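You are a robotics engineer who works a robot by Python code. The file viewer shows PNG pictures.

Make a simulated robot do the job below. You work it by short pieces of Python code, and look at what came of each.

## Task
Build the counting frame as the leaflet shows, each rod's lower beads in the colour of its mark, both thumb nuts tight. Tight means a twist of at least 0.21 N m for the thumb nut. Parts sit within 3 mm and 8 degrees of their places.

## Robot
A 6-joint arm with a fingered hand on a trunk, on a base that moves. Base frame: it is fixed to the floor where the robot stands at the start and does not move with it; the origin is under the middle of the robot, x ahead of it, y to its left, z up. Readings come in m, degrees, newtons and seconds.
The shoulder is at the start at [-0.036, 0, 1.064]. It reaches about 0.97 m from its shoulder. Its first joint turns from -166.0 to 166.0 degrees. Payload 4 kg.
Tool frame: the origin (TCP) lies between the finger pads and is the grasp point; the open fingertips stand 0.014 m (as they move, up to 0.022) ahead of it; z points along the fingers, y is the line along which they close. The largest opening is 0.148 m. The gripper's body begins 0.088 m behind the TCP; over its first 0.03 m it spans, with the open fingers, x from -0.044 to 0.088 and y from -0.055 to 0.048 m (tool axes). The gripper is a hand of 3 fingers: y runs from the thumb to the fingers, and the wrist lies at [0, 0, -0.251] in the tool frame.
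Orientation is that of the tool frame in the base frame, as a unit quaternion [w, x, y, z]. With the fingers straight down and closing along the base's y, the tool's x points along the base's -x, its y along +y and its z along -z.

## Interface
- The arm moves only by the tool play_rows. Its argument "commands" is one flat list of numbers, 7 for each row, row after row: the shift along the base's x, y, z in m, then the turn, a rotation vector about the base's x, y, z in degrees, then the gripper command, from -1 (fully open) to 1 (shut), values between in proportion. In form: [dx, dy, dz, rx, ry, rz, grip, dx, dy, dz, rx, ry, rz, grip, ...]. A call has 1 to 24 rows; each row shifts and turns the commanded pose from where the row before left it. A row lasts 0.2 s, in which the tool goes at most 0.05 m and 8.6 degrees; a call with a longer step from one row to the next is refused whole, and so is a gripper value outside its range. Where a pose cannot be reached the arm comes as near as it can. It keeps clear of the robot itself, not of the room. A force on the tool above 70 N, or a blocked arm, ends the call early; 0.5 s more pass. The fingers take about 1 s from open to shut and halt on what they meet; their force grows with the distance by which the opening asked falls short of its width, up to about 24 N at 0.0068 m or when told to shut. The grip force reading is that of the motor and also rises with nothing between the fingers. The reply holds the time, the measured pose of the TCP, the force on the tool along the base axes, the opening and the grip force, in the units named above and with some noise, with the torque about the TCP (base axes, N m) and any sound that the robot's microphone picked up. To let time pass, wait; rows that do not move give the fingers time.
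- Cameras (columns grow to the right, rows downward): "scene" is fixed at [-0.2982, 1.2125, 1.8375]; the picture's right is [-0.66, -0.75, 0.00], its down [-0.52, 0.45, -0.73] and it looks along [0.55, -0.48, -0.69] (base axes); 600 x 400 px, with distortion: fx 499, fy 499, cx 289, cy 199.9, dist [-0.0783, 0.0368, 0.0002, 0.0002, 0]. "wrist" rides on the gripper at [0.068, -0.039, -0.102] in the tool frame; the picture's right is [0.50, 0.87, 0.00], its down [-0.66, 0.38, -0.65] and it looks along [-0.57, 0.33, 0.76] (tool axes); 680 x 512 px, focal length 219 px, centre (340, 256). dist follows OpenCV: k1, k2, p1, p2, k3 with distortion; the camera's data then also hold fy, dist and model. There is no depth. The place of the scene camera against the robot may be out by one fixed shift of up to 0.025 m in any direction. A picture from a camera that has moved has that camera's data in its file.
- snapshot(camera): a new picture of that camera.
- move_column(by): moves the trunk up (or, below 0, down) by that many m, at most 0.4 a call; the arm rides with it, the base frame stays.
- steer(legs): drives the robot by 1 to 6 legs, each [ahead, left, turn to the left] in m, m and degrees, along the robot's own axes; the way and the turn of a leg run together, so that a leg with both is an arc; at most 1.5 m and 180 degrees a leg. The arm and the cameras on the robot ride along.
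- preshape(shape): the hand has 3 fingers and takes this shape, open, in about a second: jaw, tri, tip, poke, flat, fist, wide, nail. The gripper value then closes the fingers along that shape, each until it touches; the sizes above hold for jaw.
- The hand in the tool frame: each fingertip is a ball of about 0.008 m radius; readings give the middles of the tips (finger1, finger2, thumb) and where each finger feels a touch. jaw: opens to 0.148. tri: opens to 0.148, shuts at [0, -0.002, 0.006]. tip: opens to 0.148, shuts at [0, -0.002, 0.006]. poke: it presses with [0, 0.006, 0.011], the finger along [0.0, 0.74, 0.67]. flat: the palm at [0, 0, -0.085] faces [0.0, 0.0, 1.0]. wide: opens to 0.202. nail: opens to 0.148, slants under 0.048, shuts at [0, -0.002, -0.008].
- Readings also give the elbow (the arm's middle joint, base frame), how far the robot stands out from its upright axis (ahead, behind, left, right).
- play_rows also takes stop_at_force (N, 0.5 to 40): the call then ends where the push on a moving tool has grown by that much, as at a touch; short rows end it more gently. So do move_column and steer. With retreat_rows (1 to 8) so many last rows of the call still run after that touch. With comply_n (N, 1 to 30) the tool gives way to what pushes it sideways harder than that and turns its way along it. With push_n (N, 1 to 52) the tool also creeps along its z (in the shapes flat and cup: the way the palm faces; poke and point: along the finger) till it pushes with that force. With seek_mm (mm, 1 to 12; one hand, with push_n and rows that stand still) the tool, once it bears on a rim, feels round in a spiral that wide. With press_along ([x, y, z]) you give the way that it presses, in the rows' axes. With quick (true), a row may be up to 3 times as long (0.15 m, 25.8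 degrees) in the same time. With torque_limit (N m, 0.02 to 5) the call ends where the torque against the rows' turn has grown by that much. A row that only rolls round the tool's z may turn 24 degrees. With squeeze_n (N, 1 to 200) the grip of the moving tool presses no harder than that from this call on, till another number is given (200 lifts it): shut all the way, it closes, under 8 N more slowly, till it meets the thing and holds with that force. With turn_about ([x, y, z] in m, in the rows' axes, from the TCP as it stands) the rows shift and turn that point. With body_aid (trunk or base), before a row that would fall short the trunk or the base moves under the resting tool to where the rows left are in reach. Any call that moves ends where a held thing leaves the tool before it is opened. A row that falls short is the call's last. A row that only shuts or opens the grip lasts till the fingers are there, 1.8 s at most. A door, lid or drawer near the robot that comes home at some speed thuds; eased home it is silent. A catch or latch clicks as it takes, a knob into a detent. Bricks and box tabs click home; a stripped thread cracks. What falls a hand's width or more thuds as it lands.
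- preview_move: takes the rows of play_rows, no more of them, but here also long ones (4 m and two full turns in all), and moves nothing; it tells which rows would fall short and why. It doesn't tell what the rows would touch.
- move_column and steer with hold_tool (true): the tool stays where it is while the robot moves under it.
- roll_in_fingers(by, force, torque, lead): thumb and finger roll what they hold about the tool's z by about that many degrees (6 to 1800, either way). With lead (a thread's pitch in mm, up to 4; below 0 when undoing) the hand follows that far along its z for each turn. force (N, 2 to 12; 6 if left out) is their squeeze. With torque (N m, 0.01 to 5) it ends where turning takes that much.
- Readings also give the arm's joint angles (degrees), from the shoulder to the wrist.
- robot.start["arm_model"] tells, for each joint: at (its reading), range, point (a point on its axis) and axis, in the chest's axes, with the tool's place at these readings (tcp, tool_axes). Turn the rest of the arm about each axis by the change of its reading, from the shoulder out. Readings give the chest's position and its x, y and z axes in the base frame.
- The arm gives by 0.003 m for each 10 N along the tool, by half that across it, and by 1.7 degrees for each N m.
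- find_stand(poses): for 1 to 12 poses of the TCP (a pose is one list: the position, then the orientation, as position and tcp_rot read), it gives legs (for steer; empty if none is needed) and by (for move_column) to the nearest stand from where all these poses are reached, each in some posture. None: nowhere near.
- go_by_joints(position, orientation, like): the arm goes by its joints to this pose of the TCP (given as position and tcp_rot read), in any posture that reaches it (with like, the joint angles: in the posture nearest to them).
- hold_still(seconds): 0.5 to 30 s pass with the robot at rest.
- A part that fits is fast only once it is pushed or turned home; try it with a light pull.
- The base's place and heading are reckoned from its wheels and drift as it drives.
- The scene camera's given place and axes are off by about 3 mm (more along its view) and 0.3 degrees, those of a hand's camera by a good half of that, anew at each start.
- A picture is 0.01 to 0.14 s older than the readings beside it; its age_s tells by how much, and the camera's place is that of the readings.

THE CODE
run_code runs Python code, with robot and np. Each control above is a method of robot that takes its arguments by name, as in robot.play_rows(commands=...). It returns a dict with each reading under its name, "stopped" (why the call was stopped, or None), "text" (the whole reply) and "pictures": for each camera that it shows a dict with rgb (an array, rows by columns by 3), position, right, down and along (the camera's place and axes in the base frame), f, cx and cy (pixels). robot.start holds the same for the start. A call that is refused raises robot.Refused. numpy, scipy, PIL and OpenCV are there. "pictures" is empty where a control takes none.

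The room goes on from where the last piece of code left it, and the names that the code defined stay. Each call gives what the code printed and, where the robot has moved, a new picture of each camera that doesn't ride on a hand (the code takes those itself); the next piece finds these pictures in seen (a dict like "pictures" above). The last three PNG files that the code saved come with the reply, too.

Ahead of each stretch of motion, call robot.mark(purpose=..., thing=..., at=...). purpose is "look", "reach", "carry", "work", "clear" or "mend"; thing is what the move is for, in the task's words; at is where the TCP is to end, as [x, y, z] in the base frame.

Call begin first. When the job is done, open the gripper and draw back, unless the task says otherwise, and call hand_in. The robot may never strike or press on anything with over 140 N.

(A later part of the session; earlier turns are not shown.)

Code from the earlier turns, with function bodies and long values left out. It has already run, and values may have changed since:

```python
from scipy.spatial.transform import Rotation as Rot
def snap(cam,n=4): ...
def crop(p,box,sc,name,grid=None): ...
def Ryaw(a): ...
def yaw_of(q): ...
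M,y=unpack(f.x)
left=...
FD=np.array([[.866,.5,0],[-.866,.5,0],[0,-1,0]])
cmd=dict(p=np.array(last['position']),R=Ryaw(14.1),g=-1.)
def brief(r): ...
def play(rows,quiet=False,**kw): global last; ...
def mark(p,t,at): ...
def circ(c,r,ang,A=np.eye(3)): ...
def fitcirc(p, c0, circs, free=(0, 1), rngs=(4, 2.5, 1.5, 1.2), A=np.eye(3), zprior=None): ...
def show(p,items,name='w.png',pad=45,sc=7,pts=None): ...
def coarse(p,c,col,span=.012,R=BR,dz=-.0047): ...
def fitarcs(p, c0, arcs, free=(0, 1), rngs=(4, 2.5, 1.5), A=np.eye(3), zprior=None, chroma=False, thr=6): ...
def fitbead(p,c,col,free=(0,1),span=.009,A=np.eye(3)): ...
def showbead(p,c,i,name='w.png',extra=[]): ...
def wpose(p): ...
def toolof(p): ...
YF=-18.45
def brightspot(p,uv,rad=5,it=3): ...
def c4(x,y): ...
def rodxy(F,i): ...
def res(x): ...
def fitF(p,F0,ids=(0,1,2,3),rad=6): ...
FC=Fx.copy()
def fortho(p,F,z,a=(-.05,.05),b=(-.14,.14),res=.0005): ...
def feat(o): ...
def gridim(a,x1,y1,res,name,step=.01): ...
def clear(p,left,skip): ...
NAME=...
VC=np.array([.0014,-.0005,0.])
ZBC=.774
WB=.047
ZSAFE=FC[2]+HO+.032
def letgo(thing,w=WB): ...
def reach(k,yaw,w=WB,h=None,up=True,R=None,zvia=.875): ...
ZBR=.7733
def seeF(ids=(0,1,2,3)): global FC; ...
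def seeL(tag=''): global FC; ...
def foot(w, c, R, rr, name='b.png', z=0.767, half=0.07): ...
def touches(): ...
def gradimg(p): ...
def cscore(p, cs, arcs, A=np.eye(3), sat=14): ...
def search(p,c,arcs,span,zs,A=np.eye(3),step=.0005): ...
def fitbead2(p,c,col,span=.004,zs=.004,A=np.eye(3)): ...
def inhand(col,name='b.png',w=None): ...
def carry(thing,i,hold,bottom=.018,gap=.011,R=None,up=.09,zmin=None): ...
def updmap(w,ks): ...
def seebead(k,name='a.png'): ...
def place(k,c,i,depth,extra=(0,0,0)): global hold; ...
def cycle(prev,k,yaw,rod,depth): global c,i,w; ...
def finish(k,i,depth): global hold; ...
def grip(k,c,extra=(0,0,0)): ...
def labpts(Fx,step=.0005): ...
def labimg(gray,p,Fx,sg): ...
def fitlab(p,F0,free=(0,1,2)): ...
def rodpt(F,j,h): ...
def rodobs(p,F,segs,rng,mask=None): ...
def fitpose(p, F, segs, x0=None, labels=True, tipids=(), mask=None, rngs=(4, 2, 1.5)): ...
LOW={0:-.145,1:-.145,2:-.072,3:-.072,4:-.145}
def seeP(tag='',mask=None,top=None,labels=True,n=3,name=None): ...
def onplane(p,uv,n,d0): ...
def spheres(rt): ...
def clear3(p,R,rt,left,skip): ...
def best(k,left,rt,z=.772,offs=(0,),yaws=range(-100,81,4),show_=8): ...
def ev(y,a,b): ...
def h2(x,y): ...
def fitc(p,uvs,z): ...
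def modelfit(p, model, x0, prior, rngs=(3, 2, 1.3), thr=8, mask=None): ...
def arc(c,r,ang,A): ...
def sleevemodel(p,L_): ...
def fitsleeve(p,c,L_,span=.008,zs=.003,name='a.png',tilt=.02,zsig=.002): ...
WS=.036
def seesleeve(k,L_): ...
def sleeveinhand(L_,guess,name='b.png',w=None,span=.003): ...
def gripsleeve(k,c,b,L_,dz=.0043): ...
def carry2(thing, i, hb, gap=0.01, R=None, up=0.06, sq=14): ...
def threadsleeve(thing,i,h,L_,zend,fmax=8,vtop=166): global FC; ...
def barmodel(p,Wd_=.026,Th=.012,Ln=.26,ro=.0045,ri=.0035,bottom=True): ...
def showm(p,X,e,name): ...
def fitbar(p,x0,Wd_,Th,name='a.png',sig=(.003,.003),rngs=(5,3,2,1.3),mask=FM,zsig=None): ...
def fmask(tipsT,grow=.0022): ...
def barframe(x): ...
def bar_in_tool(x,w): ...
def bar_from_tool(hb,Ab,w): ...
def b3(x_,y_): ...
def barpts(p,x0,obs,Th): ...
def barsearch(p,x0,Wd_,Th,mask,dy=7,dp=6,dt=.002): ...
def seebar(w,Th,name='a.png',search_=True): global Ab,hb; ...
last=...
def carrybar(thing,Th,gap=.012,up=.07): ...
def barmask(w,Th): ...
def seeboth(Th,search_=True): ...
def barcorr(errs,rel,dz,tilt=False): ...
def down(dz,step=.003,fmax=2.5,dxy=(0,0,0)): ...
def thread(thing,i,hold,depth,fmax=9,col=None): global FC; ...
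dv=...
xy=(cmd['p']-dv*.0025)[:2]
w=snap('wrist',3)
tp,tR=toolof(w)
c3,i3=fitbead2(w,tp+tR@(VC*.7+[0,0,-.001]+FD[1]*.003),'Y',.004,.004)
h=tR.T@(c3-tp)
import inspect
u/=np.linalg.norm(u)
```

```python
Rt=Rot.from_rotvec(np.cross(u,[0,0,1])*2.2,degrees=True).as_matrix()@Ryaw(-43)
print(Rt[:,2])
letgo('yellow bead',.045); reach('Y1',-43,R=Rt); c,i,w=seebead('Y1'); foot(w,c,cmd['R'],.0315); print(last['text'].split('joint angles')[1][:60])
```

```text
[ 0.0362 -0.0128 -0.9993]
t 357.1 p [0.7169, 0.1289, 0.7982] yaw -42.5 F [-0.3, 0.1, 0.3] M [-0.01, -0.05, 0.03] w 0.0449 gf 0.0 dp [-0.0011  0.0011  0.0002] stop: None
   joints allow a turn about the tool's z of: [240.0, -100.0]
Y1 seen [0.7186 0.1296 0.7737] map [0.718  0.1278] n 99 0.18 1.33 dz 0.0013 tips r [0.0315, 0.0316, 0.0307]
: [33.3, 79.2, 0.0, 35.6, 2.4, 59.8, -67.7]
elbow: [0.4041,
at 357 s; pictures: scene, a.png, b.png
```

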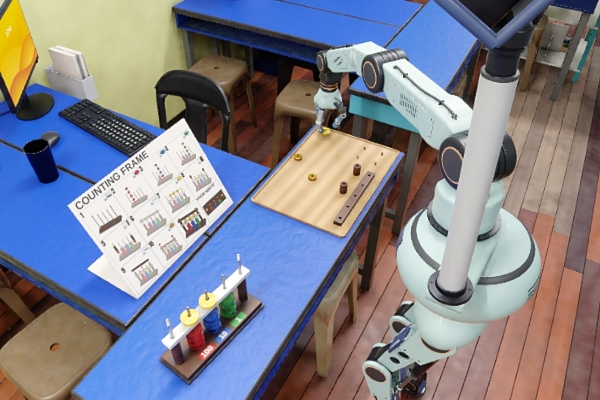

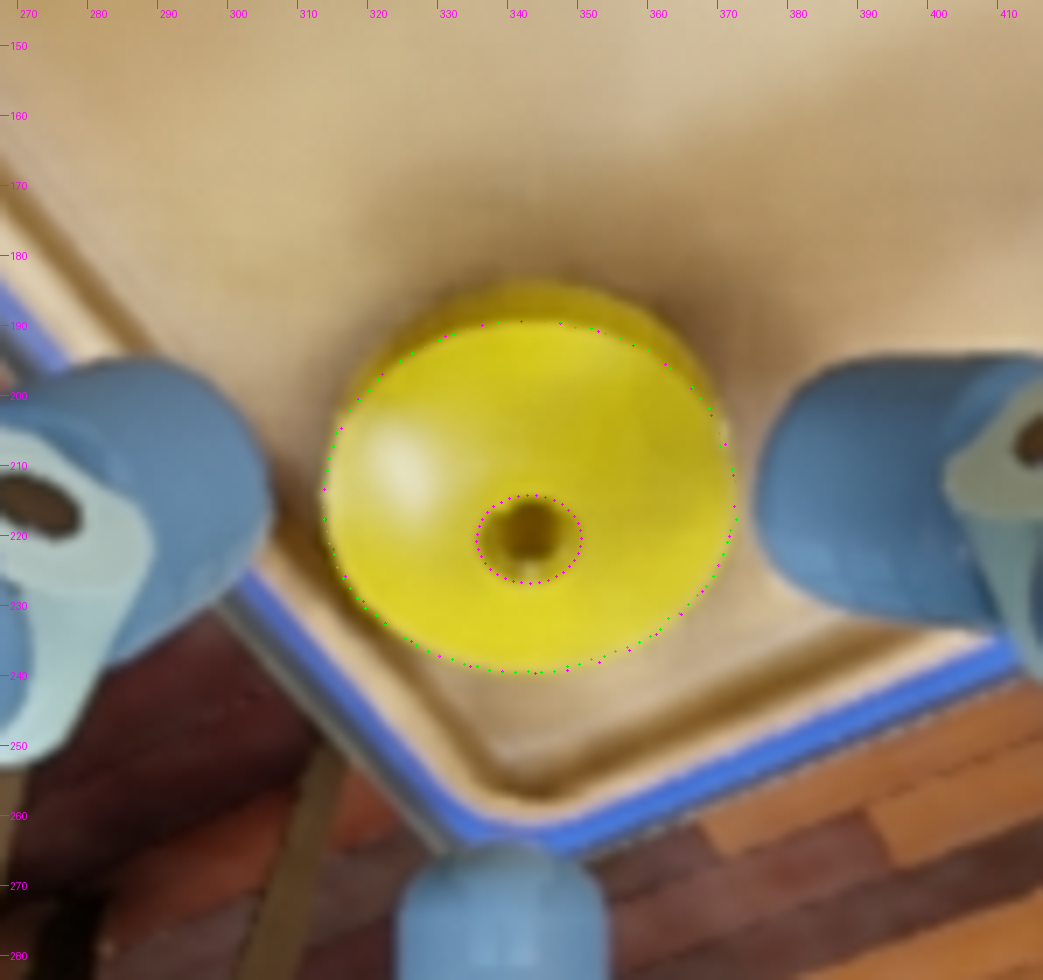

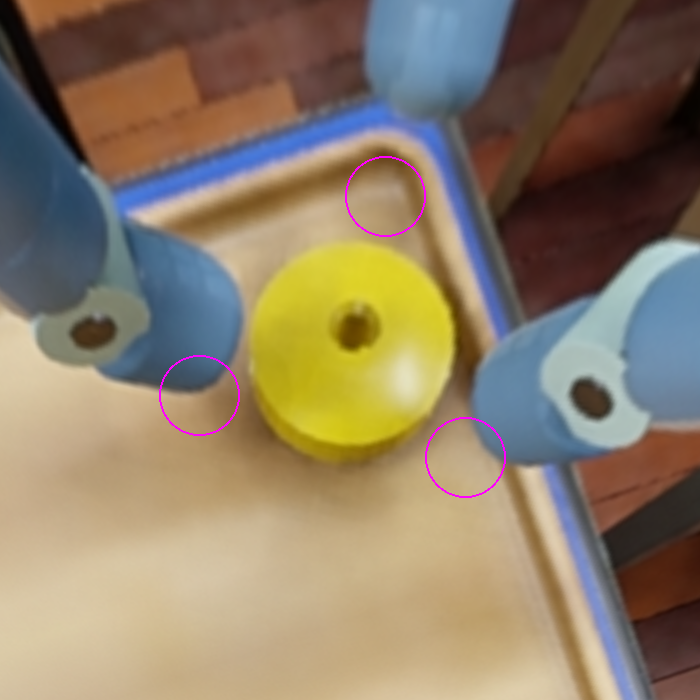

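```python
ok=place('Y1',c,1,.029,extra=(-.0006,.0004,0)); print(ok)
```

```text
before closing [-0.0003  0.     -0.0022] 103
gripped True 0.0344 [array([0.0167, 0.0111, 0.0065]), array([-0.0171,  0.0098,  0.0054]), array([-0.0002, -0.0181,  0.0062])]
in hand [-0.      0.0002 -0.0036] 81 0.15 1.29
t 365.0 p [0.3229, 0.847, 0.9486] yaw -18.4 F [-0.4, 0.0, -0.9] M [0.0, 0.0, 0.02] w 0.0344 gf 11.7 dp [-0.0027 -0.0013 -0.0007] stop: None
   touch: [[0.0156, 0.0112, 0.0057], [-0.0179, 0.0112, 0.0054], [-0.0004, -0.0181, 0.0054]] | joints allow a turn about the tool's z of: [180.0, -160.0]
entry FC change [-0.0011  0.0001  0.0006] rot [-0.19 -0.09  0.31] zaxis [ 0.0036 -0.0044 -1.    ] {'rods': {0: (11, -0.11), 1: (5, 0.3), 2: (3, -0.2), 3: (13, 0.19), 4: (14, -0.22)}, 'mad': 0.25, 'tips': {3: array([0.9, 0.4]), 4: array([-2.2,  0.1])}}
in hand [-0.001   0.0014 -0.003 ] 69 0.18 1.34
correction [-0.0017 -0.0006]
t 367.6 p [0.3199, 0.8471, 0.8969] yaw -18.4 F [-0.5, -1.3, -0.5] M [0.0, -0.01, -0.01] w 0.0338 gf 12.2 dp [-0.0041 -0.0007  0.0014] stop: None
   touch: [[0.0163, 0.0125, 0.0061], [-0.0182, 0.0102, 0.0053], [0.0003, -0.017, 0.0055]] | joints allow a turn about the tool's z of: [180.0, -160.0]
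True
at 368 s; pictures: scene, a.png, b.png, c.png
```

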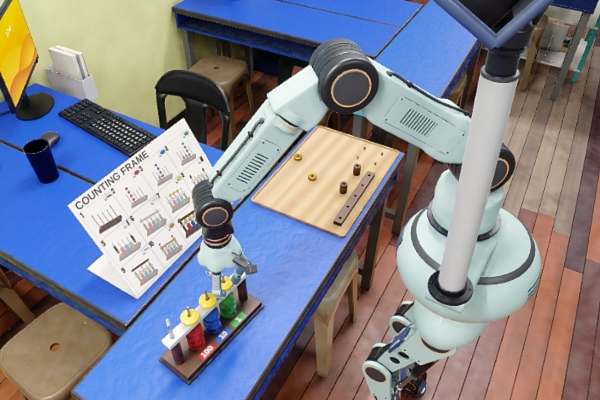

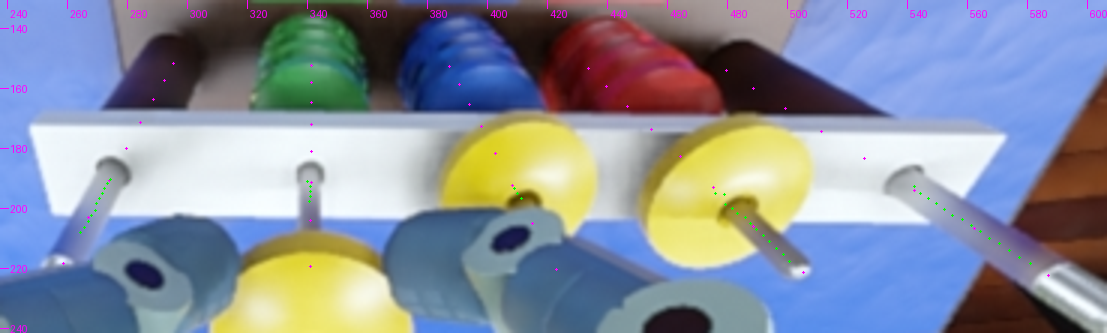

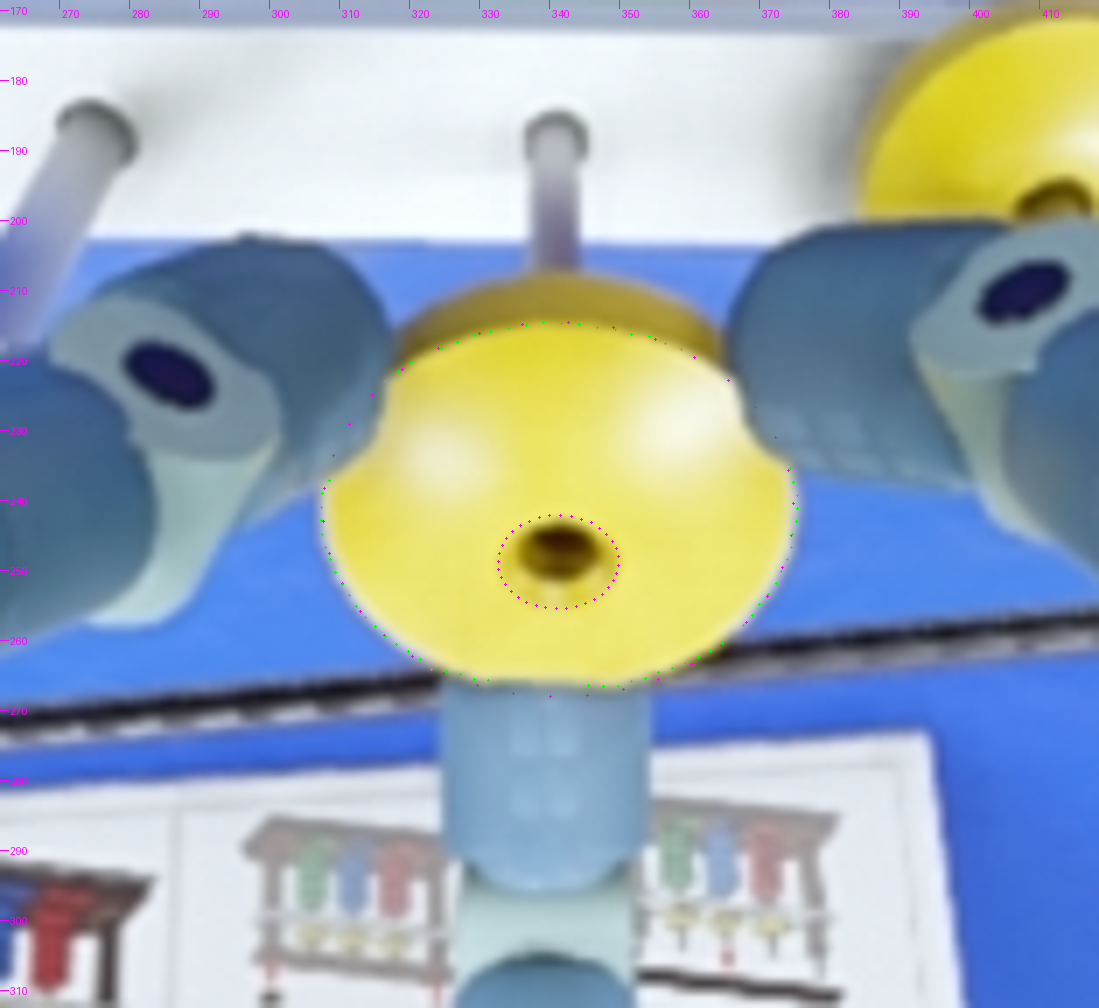

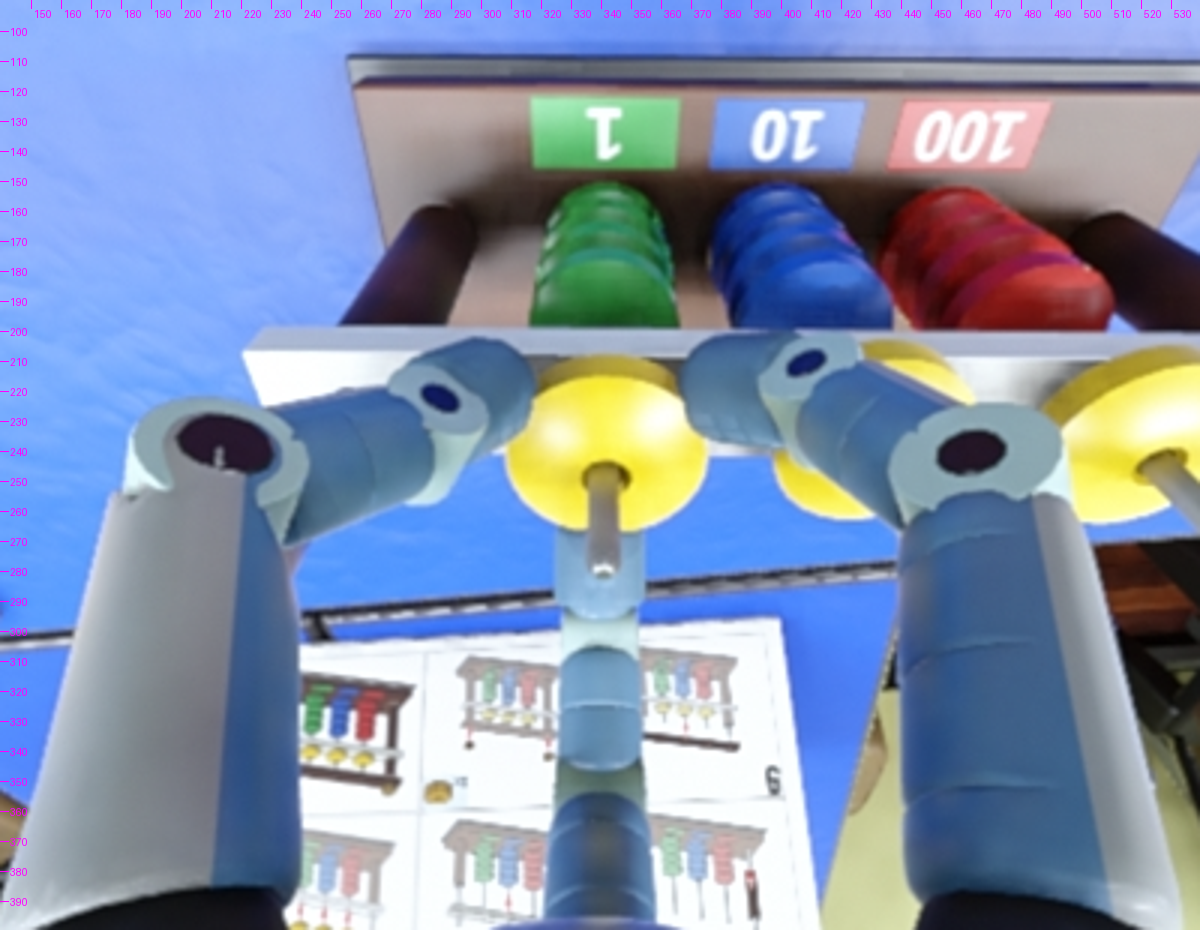

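```python
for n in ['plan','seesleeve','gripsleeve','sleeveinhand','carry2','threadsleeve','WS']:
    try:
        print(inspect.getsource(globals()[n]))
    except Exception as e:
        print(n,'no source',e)
print(best('S1',left,.0315,z=.79)); print(best('S2',left,.0315,z=.79))
```

```text
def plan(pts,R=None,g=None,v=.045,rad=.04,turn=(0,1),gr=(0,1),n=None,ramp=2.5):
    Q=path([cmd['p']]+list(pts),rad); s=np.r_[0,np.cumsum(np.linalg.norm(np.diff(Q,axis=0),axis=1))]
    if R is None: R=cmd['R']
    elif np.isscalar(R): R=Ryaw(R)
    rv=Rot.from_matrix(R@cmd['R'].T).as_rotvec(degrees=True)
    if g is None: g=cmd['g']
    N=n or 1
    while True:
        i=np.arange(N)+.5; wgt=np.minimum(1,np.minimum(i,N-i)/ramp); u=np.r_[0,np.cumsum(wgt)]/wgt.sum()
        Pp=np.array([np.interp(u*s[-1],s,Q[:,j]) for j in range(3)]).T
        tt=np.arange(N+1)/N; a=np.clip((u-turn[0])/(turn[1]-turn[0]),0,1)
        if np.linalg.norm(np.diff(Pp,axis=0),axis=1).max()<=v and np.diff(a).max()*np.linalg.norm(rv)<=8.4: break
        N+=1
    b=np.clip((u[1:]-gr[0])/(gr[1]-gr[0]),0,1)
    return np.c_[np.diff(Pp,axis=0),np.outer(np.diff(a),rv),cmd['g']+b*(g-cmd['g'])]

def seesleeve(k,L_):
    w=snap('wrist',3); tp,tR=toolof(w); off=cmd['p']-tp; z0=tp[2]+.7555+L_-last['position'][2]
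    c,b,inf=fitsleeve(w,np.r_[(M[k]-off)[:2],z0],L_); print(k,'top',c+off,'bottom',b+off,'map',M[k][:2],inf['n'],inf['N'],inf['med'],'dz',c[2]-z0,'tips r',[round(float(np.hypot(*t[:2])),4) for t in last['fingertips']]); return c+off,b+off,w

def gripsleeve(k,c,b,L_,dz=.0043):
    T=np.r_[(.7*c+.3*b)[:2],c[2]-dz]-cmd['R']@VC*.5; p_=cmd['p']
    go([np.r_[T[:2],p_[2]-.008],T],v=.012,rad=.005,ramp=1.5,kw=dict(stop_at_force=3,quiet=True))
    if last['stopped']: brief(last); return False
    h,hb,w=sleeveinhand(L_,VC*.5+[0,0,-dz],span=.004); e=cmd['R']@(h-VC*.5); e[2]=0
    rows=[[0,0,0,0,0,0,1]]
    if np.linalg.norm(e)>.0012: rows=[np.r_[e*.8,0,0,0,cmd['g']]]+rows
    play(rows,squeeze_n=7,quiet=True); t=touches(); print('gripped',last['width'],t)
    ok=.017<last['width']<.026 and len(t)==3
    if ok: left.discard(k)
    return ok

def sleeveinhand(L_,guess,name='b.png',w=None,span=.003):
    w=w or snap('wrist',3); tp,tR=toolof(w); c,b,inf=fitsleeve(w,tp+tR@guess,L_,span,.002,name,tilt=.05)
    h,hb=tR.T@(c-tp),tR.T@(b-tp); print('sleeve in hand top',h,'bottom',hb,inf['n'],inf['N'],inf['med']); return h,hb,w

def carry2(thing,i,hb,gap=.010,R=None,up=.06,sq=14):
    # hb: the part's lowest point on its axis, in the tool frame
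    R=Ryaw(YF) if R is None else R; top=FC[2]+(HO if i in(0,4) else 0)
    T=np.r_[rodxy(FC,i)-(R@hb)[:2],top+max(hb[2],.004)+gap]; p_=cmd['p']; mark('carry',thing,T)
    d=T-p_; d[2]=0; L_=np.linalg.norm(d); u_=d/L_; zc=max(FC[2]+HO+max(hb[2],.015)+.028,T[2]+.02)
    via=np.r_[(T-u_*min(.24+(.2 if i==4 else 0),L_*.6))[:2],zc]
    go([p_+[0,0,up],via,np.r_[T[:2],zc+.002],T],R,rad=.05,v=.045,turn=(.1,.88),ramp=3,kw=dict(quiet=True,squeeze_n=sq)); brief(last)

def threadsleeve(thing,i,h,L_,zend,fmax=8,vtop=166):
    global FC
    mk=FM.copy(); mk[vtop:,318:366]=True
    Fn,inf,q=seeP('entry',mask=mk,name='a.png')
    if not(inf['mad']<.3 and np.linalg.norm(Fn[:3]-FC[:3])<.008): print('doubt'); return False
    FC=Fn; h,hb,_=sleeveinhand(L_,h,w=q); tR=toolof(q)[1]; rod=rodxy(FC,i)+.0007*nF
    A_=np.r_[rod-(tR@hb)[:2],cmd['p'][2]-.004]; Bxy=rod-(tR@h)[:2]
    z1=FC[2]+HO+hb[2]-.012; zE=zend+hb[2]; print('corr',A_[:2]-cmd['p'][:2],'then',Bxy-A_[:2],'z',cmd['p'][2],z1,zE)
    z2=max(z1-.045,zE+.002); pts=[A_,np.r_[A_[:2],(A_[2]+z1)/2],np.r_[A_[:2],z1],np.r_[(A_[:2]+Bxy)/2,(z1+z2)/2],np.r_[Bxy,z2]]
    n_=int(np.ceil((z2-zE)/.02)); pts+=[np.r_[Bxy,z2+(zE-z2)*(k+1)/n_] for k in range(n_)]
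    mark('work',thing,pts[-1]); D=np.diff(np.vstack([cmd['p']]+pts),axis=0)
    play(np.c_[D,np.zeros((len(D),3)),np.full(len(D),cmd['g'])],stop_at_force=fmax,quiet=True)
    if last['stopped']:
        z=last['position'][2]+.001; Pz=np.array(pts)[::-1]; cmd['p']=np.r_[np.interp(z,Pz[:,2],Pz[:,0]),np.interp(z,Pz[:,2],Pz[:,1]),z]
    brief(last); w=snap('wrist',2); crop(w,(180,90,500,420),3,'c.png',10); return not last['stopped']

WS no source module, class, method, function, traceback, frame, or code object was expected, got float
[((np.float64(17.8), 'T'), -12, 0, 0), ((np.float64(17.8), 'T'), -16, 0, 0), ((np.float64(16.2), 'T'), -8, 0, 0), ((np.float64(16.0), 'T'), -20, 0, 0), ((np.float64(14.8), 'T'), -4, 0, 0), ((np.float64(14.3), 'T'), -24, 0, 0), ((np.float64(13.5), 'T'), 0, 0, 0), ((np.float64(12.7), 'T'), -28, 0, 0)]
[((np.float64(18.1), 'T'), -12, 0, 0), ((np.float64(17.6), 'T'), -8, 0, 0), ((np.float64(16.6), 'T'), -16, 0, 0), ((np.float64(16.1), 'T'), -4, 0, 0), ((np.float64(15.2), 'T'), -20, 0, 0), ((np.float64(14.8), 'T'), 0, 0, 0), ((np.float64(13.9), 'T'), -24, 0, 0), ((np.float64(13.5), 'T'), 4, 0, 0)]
at 368 s; pictures: none, as the robot has not moved
```

```python
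letgo('yellow bead',.045); print(NAME)
NAME['S']='short sleeve'
reach('S2',YF,w=WS,h=.818); c,b,w=seesleeve('S2',.036)
```

```text
{'R': 'red bead', 'B': 'blue bead', 'G': 'green bead', 'Y': 'yellow bead', 'L': 'long sleeve', 'S': 'short sleeve', 'N': 'thumb nut', 'W': 'white beam', 'T': 'top rail'}
t 372.6 p [0.4583, 0.3064, 0.8189] yaw -18.4 F [-0.4, -0.2, -0.1] M [0.02, 0.01, 0.01] w 0.0355 gf 0.1 dp [-0.0029 -0.0003  0.0009] stop: None
   joints allow a turn about the tool's z of: [260.0, -90.0]
S2 top [0.4629 0.305  0.7861] bottom [0.4611 0.3047 0.7502] map [0.4612 0.3067] 96 116 0.18 dz -0.004488812358799832 tips r [0.026, 0.0267, 0.0264]
at 373 s; pictures: scene, a.png
```

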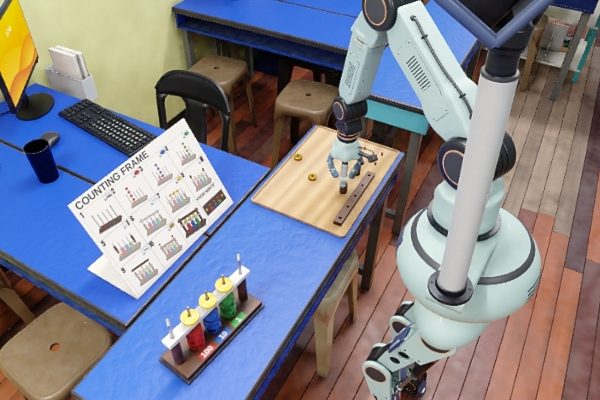

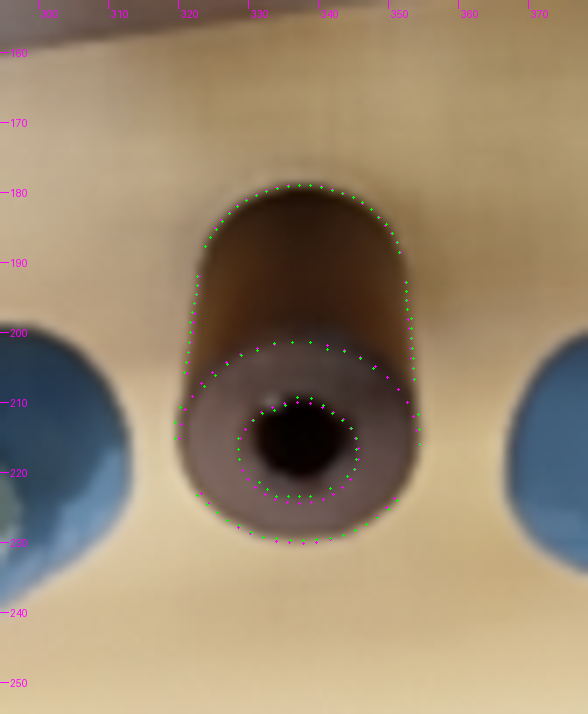

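```python
for L_ in (.030,.032,.034,.036):
    c,b,w=seesleeve('S2',L_)
```

```text
S2 top [0.4612 0.3046 0.7891] bottom [0.4573 0.3043 0.7594] map [0.4612 0.3067] 89 114 0.29 dz 0.004522417480732788 tips r [0.026, 0.0267, 0.0264]
S2 top [0.4621 0.3048 0.7876] bottom [0.4587 0.3044 0.7558] map [0.4612 0.3067] 92 114 0.19 dz 0.00099303545500673 tips r [0.026, 0.0267, 0.0264]
S2 top [0.4626 0.305  0.7867] bottom [0.46   0.3045 0.7528] map [0.4612 0.3067] 96 116 0.15 dz -0.001857981072418191 tips r [0.026, 0.0267, 0.0264]
S2 top [0.463  0.3051 0.7861] bottom [0.4611 0.3047 0.7501] map [0.4612 0.3067] 94 116 0.18 dz -0.004533859824896513 tips r [0.026, 0.0267, 0.0264]
at 373 s; pictures: a.png
```

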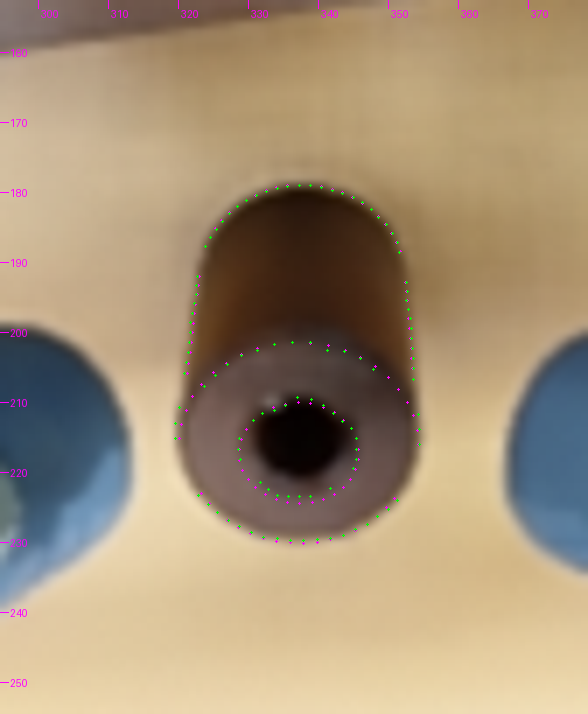

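```python
tp,tR=toolof(w); off=cmd['p']-tp; zt=tp[2]+.7557-last['position'][2]
def cylmodel(p,zb):
    def m(x):
        cx,cy,L_,R_,r2=x; c=np.array([cx,cy,zb+L_]); I=np.eye(3); v=p['position']-c; a0=np.arctan2(v[1],v[0]); ph=np.arccos(R_/np.hypot(*v[:2]))
        X1,T1=arc(c,R_,a0+np.linspace(1.7,2*np.pi-1.7,24),I); X2,T2=arc(np.r_[cx,cy,zb],R_,a0+np.linspace(-1.3,1.3,24),I); X3,T3=arc(c,r2,np.linspace(0,6.28,24),I); X5,T5=arc(c,R_,a0+np.linspace(-1.3,1.3,16),I)
        X4=np.array([[cx+R_*np.cos(a0+s*ph),cy+R_*np.sin(a0+s*ph),zb+t*L_] for s in(-1,1) for t in np.linspace(.1,.9,10)]); T4=np.tile([0,0,1.],(20,1))
        return np.vstack([X1,X2,X3,X5,X4]),np.vstack([T1,T2,T3,T5,T4]),np.ones(108)
    return m
m=cylmodel(w,zt); x,inf=modelfit(w,m,np.r_[(c-off)[:2]-[.002,0],.036,.0115,.0058],lambda y:[],rngs=(4,3,2,1.5,1.2)); print(x[:2]+off[:2],x[2:],inf['n'],inf['med'],zt+off[2]); show(w,[m(x)[0]],'a.png',pad=25,pts=inf['e'])
```

```text
[0.4599 0.3045] [0.0336 0.0119 0.0044] 97 0.09 0.7548
at 373 s; pictures: a.png
```

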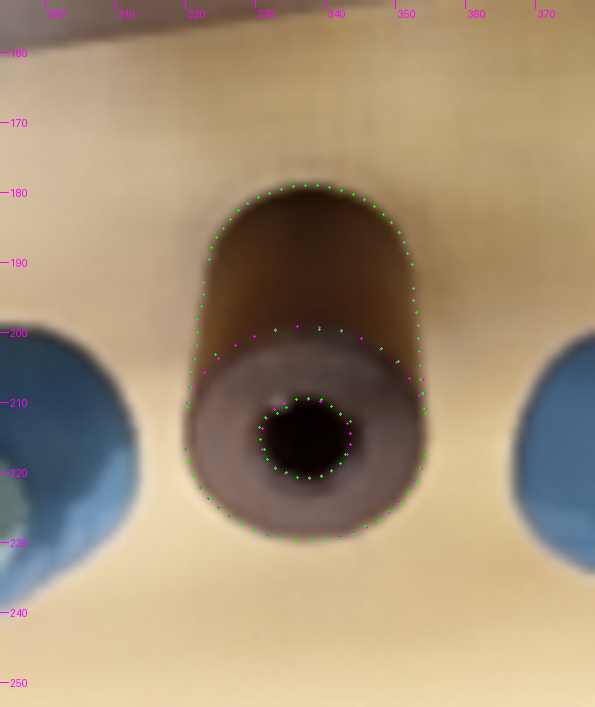

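```python
c=np.r_[x[:2]+off[:2],.7905]; b=c-[0,0,.036]
ok=gripsleeve('S2',c,b,.036); print(ok); brief(last); print(last['fingertips'])
if ok: h,hb,w=sleeveinhand(.036,VC*.5+[0,0,-.0043])
```

```text
sleeve in hand top [ 0.0011 -0.0001 -0.0034] bottom [0.0011 0.0001 0.0326] 91 116 0.19
gripped 0.0198 [array([0.0111, 0.0081, 0.005 ]), array([-0.0092,  0.0056,  0.0058]), array([ 0.0004, -0.0093,  0.0046])]
True
t 375.6 p [0.4578, 0.3047, 0.7866] yaw -18.4 F [0.4, -0.2, 0.2] M [-0.02, 0.01, 0.07] w 0.0198 gf 6.9 dp [-0.0029  0.0002  0.0004] stop: None
   mean force: [0.07, 0.02, -0.03] | touch: [[0.0111, 0.0081, 0.005], [-0.0092, 0.0056, 0.0058], [0.0004, -0.0093, 0.0046]] | joints allow a turn about the tool's z of: [260.0, -80.0]
[[0.0171, 0.0088, 0.0058], [-0.0149, 0.0082, 0.0059], [0.0003, -0.0164, 0.0045]]
sleeve in hand top [ 0.0006  0.0016 -0.0042] bottom [0.0004 0.0013 0.0318] 72 116 0.14
at 376 s; pictures: scene, b.png
```

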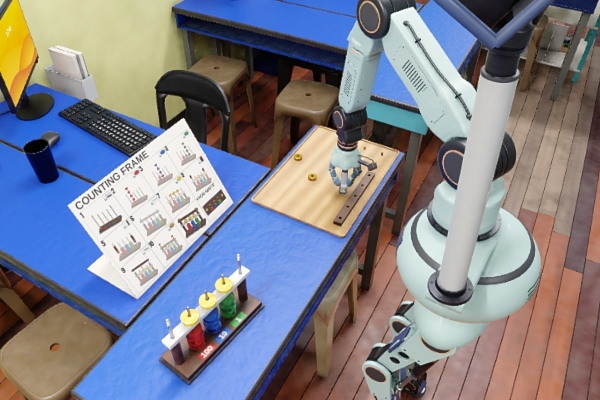

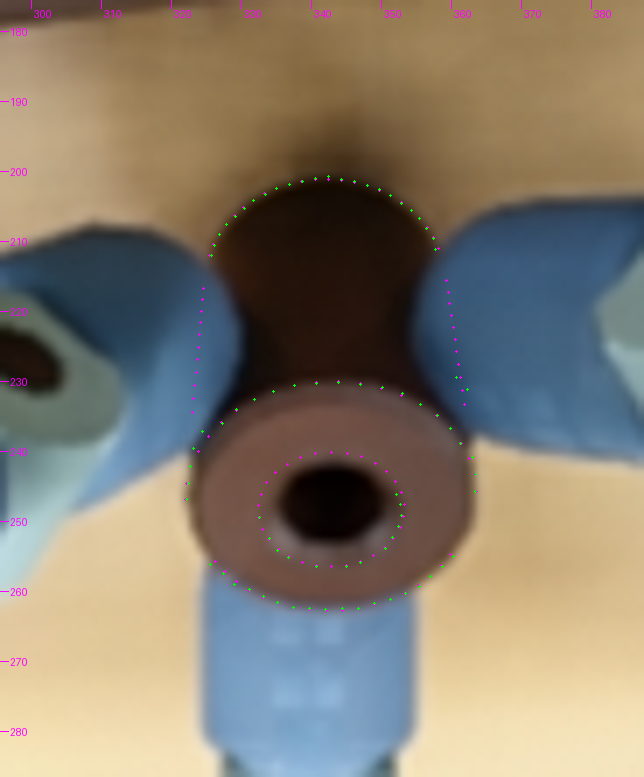

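```python
for j in (1,2,3): LOW[j]=-.028
carry2('short sleeve',4,hb)
ok=threadsleeve('short sleeve',4,h,.036,FC[2]-.0492,vtop=194); print(ok)
```

```text
t 380.4 p [0.2899, 1.0092, 0.9846] yaw -18.4 F [-0.4, -0.6, -1.0] M [-0.01, -0.03, 0.01] w 0.0193 gf 13.9 dp [-0.0018  0.0002  0.0005] stop: None
   touch: [[0.0105, 0.0081, 0.0053], [-0.0099, 0.0072, 0.0046], [0.0005, -0.009, 0.0052]] | joints allow a turn about the tool's z of: [170.0, -170.0]
entry FC change [-0.001  -0.001  -0.0014] rot [ 0.14 -0.04  0.2 ] zaxis [ 0.0044  0.001  -1.    ] {'rods': {0: (14, -0.05), 1: (8, 0.1), 2: (8, -0.1), 3: (8, -0.0), 4: (14, -0.05)}, 'mad': 0.1, 'tips': {0: array([ 0.7, -0. ]), 1: array([0.1, 0. ]), 2: array([ 0.2, -0.3]), 3: array([0.4, 0.3])}}
sleeve in hand top [-0.0001  0.0028 -0.0045] bottom [0.0001 0.0025 0.0315] 64 116 0.13
corr [-0.0011 -0.002 ] then [-0.0001 -0.0001] z 0.9841176028470994 0.9603594524041785 0.9067797426371611
t 383.9 p [0.2887, 1.0078, 0.9079] yaw -18.5 F [3.9, 0.5, 0.6] M [0.03, -0.07, 0.02] w 0.0196 gf 14.0 dp [-0.0017  0.001   0.0011] stop: None
   touch: [[0.0099, 0.0093, 0.0055], [-0.0102, 0.0076, 0.0059], [-0.0003, -0.0074, 0.0046]] | joints allow a turn about the tool's z of: [170.0, -170.0]
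True
at 384 s; pictures: scene, a.png, b.png, c.png
```

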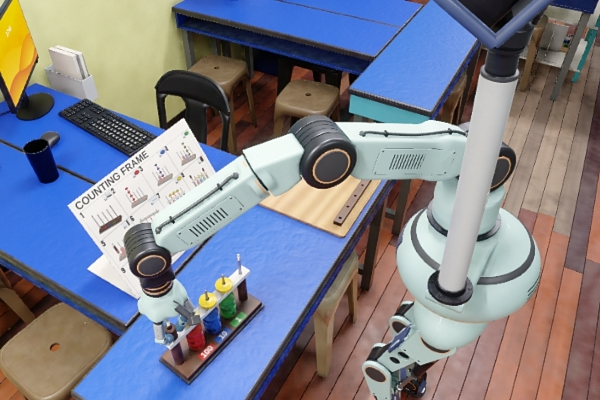

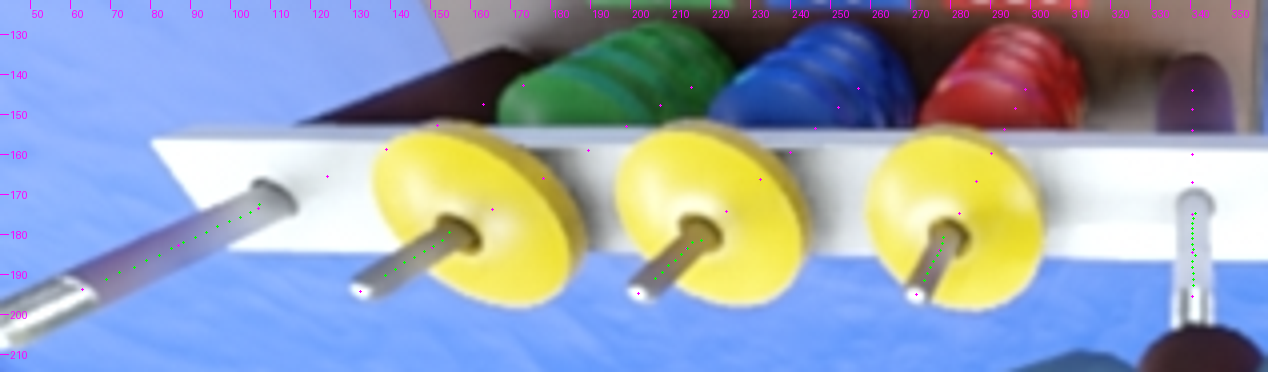

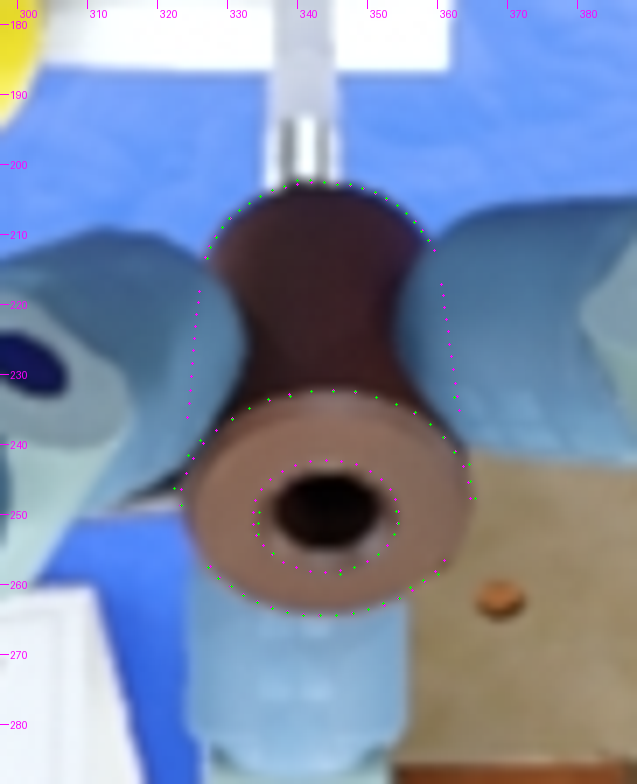

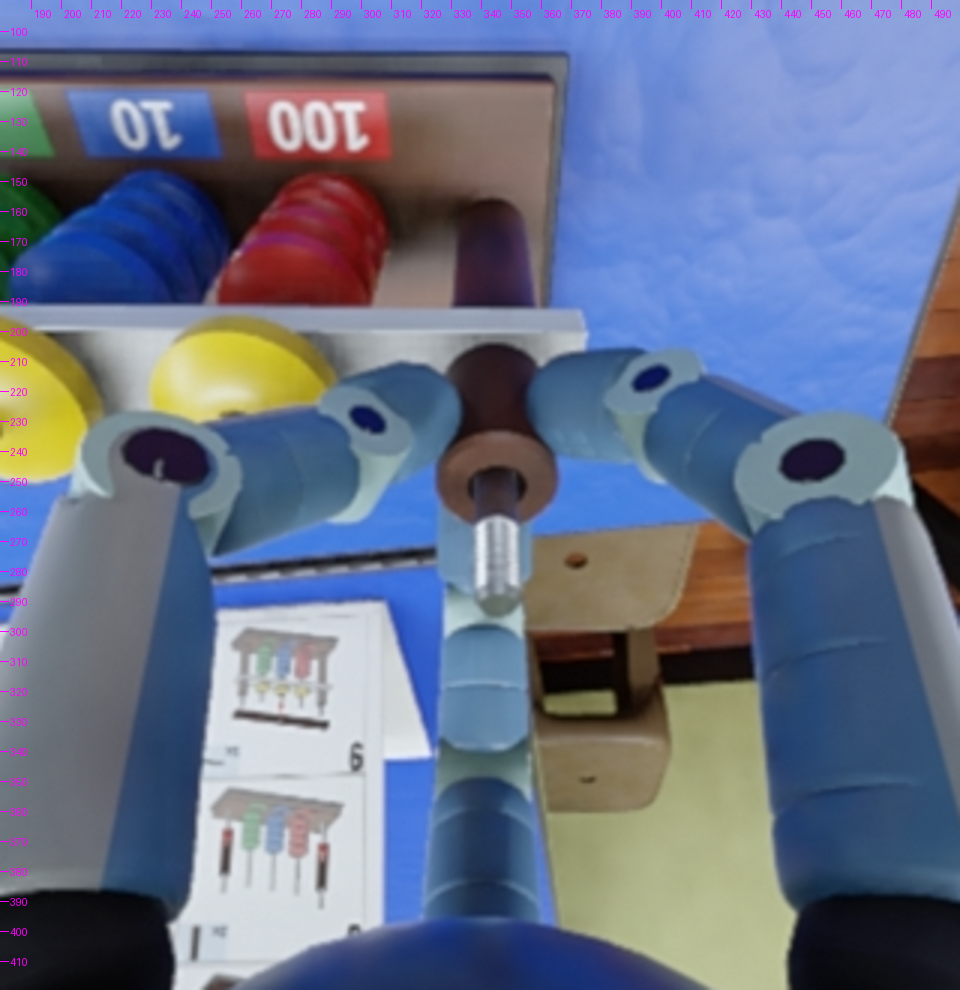

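```python
wt=snap('wrist',8); crop(wt,(315,235,375,300),14,'b.png',5); Wthread=wt
letgo('short sleeve',WS); reach('S1',YF,w=WS,h=.818)
def seeshort(k):
    w=snap('wrist',3); tp,tR=toolof(w); off=cmd['p']-tp; zt=tp[2]+.7557-last['position'][2]
    c0,s=search(w,np.r_[(M[k]-off)[:2],zt+.035],[(.0115,-.0005,48,1),(.006,0,24,.7),(.0045,-.0015,20,.7)],.008,.001)
    m=cylmodel(w,zt); x,inf=modelfit(w,m,np.r_[c0[:2],.0336,.0119,.0044],lambda y:[],rngs=(4,3,2,1.5,1.2)); print(x[:2]+off[:2],x[2:],inf['n'],inf['med'],zt+off[2]); show(w,[m(x)[0]],'a.png',pad=25,pts=inf['e'])
    c=np.r_[x[:2]+off[:2],zt+off[2]+.0357]; return c,c-[0,0,.036],inf
c,b,inf=seeshort('S1')
```

```text
t 390.9 p [0.4916, 0.2091, 0.8186] yaw -18.5 F [-0.1, -0.1, 0.6] M [0.04, 0.01, -0.01] w 0.0359 gf 0.0 dp [-0.0024  0.0012  0.0006] stop: None
   joints allow a turn about the tool's z of: [270.0, -70.0]
[0.4915 0.2083] [0.0341 0.0119 0.0043] 98 0.08 0.7550999999999999
at 391 s; pictures: scene, b.png, a.png
```

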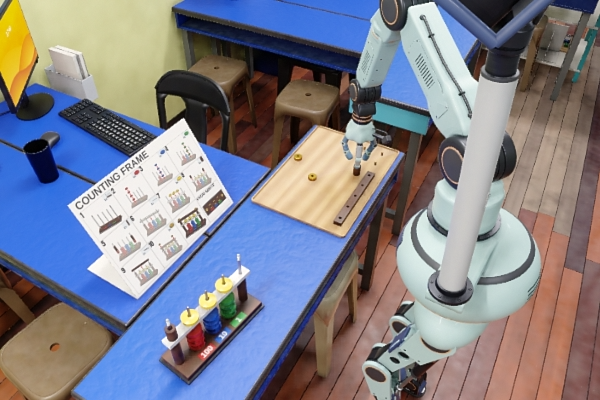

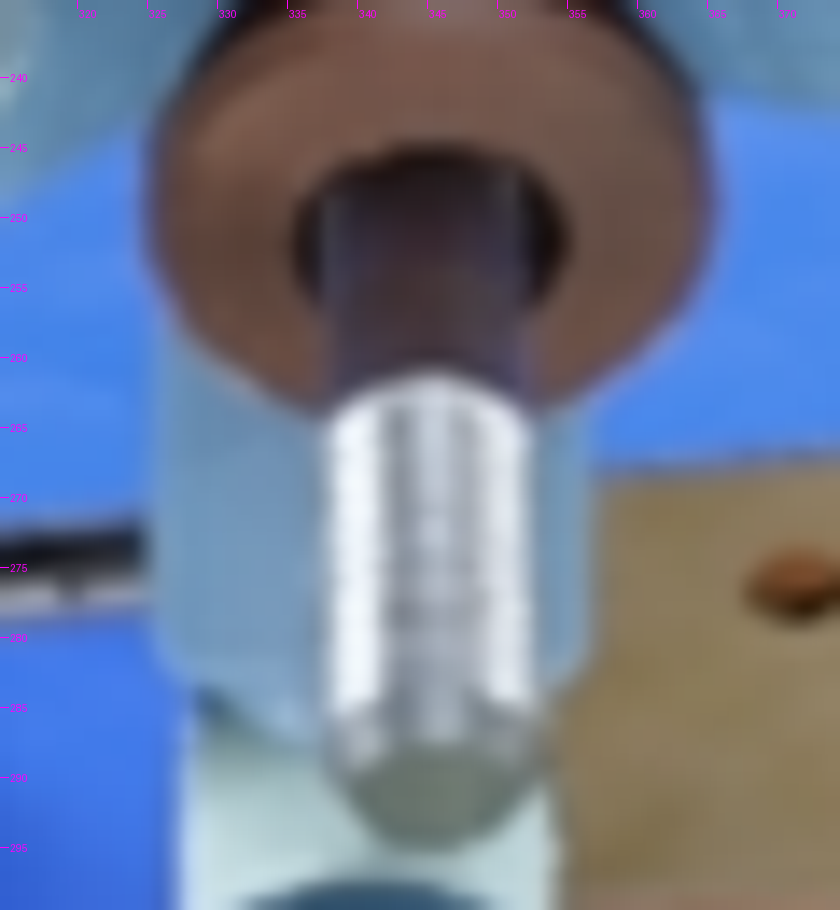

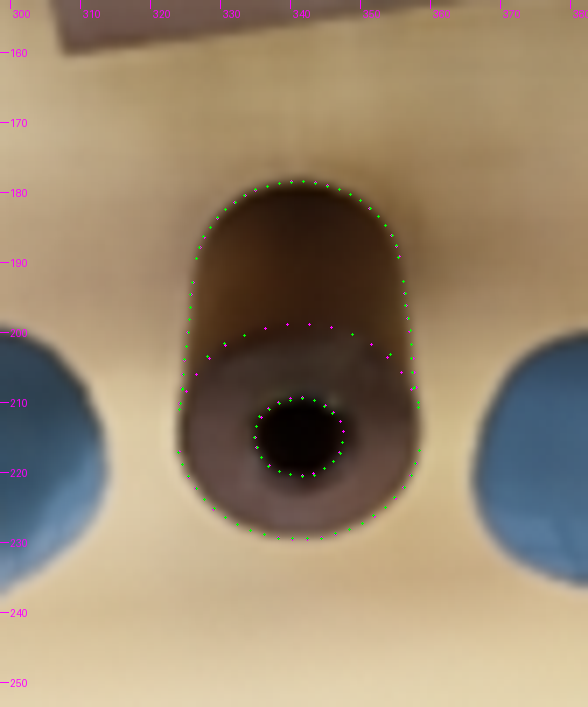

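```python
ok=gripsleeve('S1',c,b,.036); print(ok); print(last['fingertips'])
if ok:
    h,hb,w=sleeveinhand(.036,VC*.5+[0,0,-.0043])
    carry2('short sleeve',0,hb)
    ok=threadsleeve('short sleeve',0,h,.036,FC[2]-.0492,vtop=194); print(ok)
```

```text
sleeve in hand top [ 0.0014 -0.0002 -0.0037] bottom [ 0.0014 -0.0002  0.0323] 89 116 0.26
gripped 0.0181 [array([0.0122, 0.0061, 0.0065]), array([-0.0102,  0.0043,  0.0064]), array([ 0.0016, -0.0111,  0.0062])]
True
[[0.0168, 0.0099, 0.0054], [-0.0154, 0.0093, 0.0055], [0.0006, -0.0162, 0.006]]
sleeve in hand top [ 0.0009  0.0012 -0.0038] bottom [0.0018 0.0007 0.0322] 74 116 0.16
t 398.1 p [0.3329, 0.7917, 0.9844] yaw -18.5 F [0.5, -0.1, 0.2] M [-0.04, 0.02, 0.03] w 0.0163 gf 9.7 dp [-0.0025 -0.0007  0.0014] stop: None
   touch: [[0.0118, 0.0061, 0.0056], [-0.0089, 0.0058, 0.0051], [0.0005, -0.0098, 0.0061]] | joints allow a turn about the tool's z of: [180.0, -160.0]
entry FC change [ 0.      0.0002 -0.0011] rot [-0.52 -0.14  0.38] zaxis [ 0.0052 -0.0099 -0.9999] {'rods': {0: (13, 0.04), 1: (7, 0.23), 2: (8, 0.02), 3: (8, -0.39), 4: (4, 0.36)}, 'mad': 0.22, 'tips': {2: array([-0.3, -0.2]), 3: array([-0.1,  0.3]), 4: array([ 0.9, -0.4])}}
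sleeve in hand top [ 0.0016  0.0014 -0.0043] bottom [-0.0002  0.0021  0.0317] 72 116 0.11
corr [-0.0018 -0.    ] then [ 0.0021 -0.0002] z 0.9830304676749477 0.9594441095689863 0.9055250421939799
t 401.8 p [0.3348, 0.7928, 0.9073] yaw -18.5 F [-1.3, 1.2, 2.9] M [-0.01, 0.04, -0.04] w 0.0169 gf 14.0 dp [-0.001   0.0007  0.0018] stop: None
   touch: [[0.0129, 0.006, 0.0058], [-0.0111, 0.0061, 0.0053], [0.0008, -0.0102, 0.0062]] | joints allow a turn about the tool's z of: [180.0, -160.0]
True
at 402 s; pictures: scene, a.png, b.png, c.png
```

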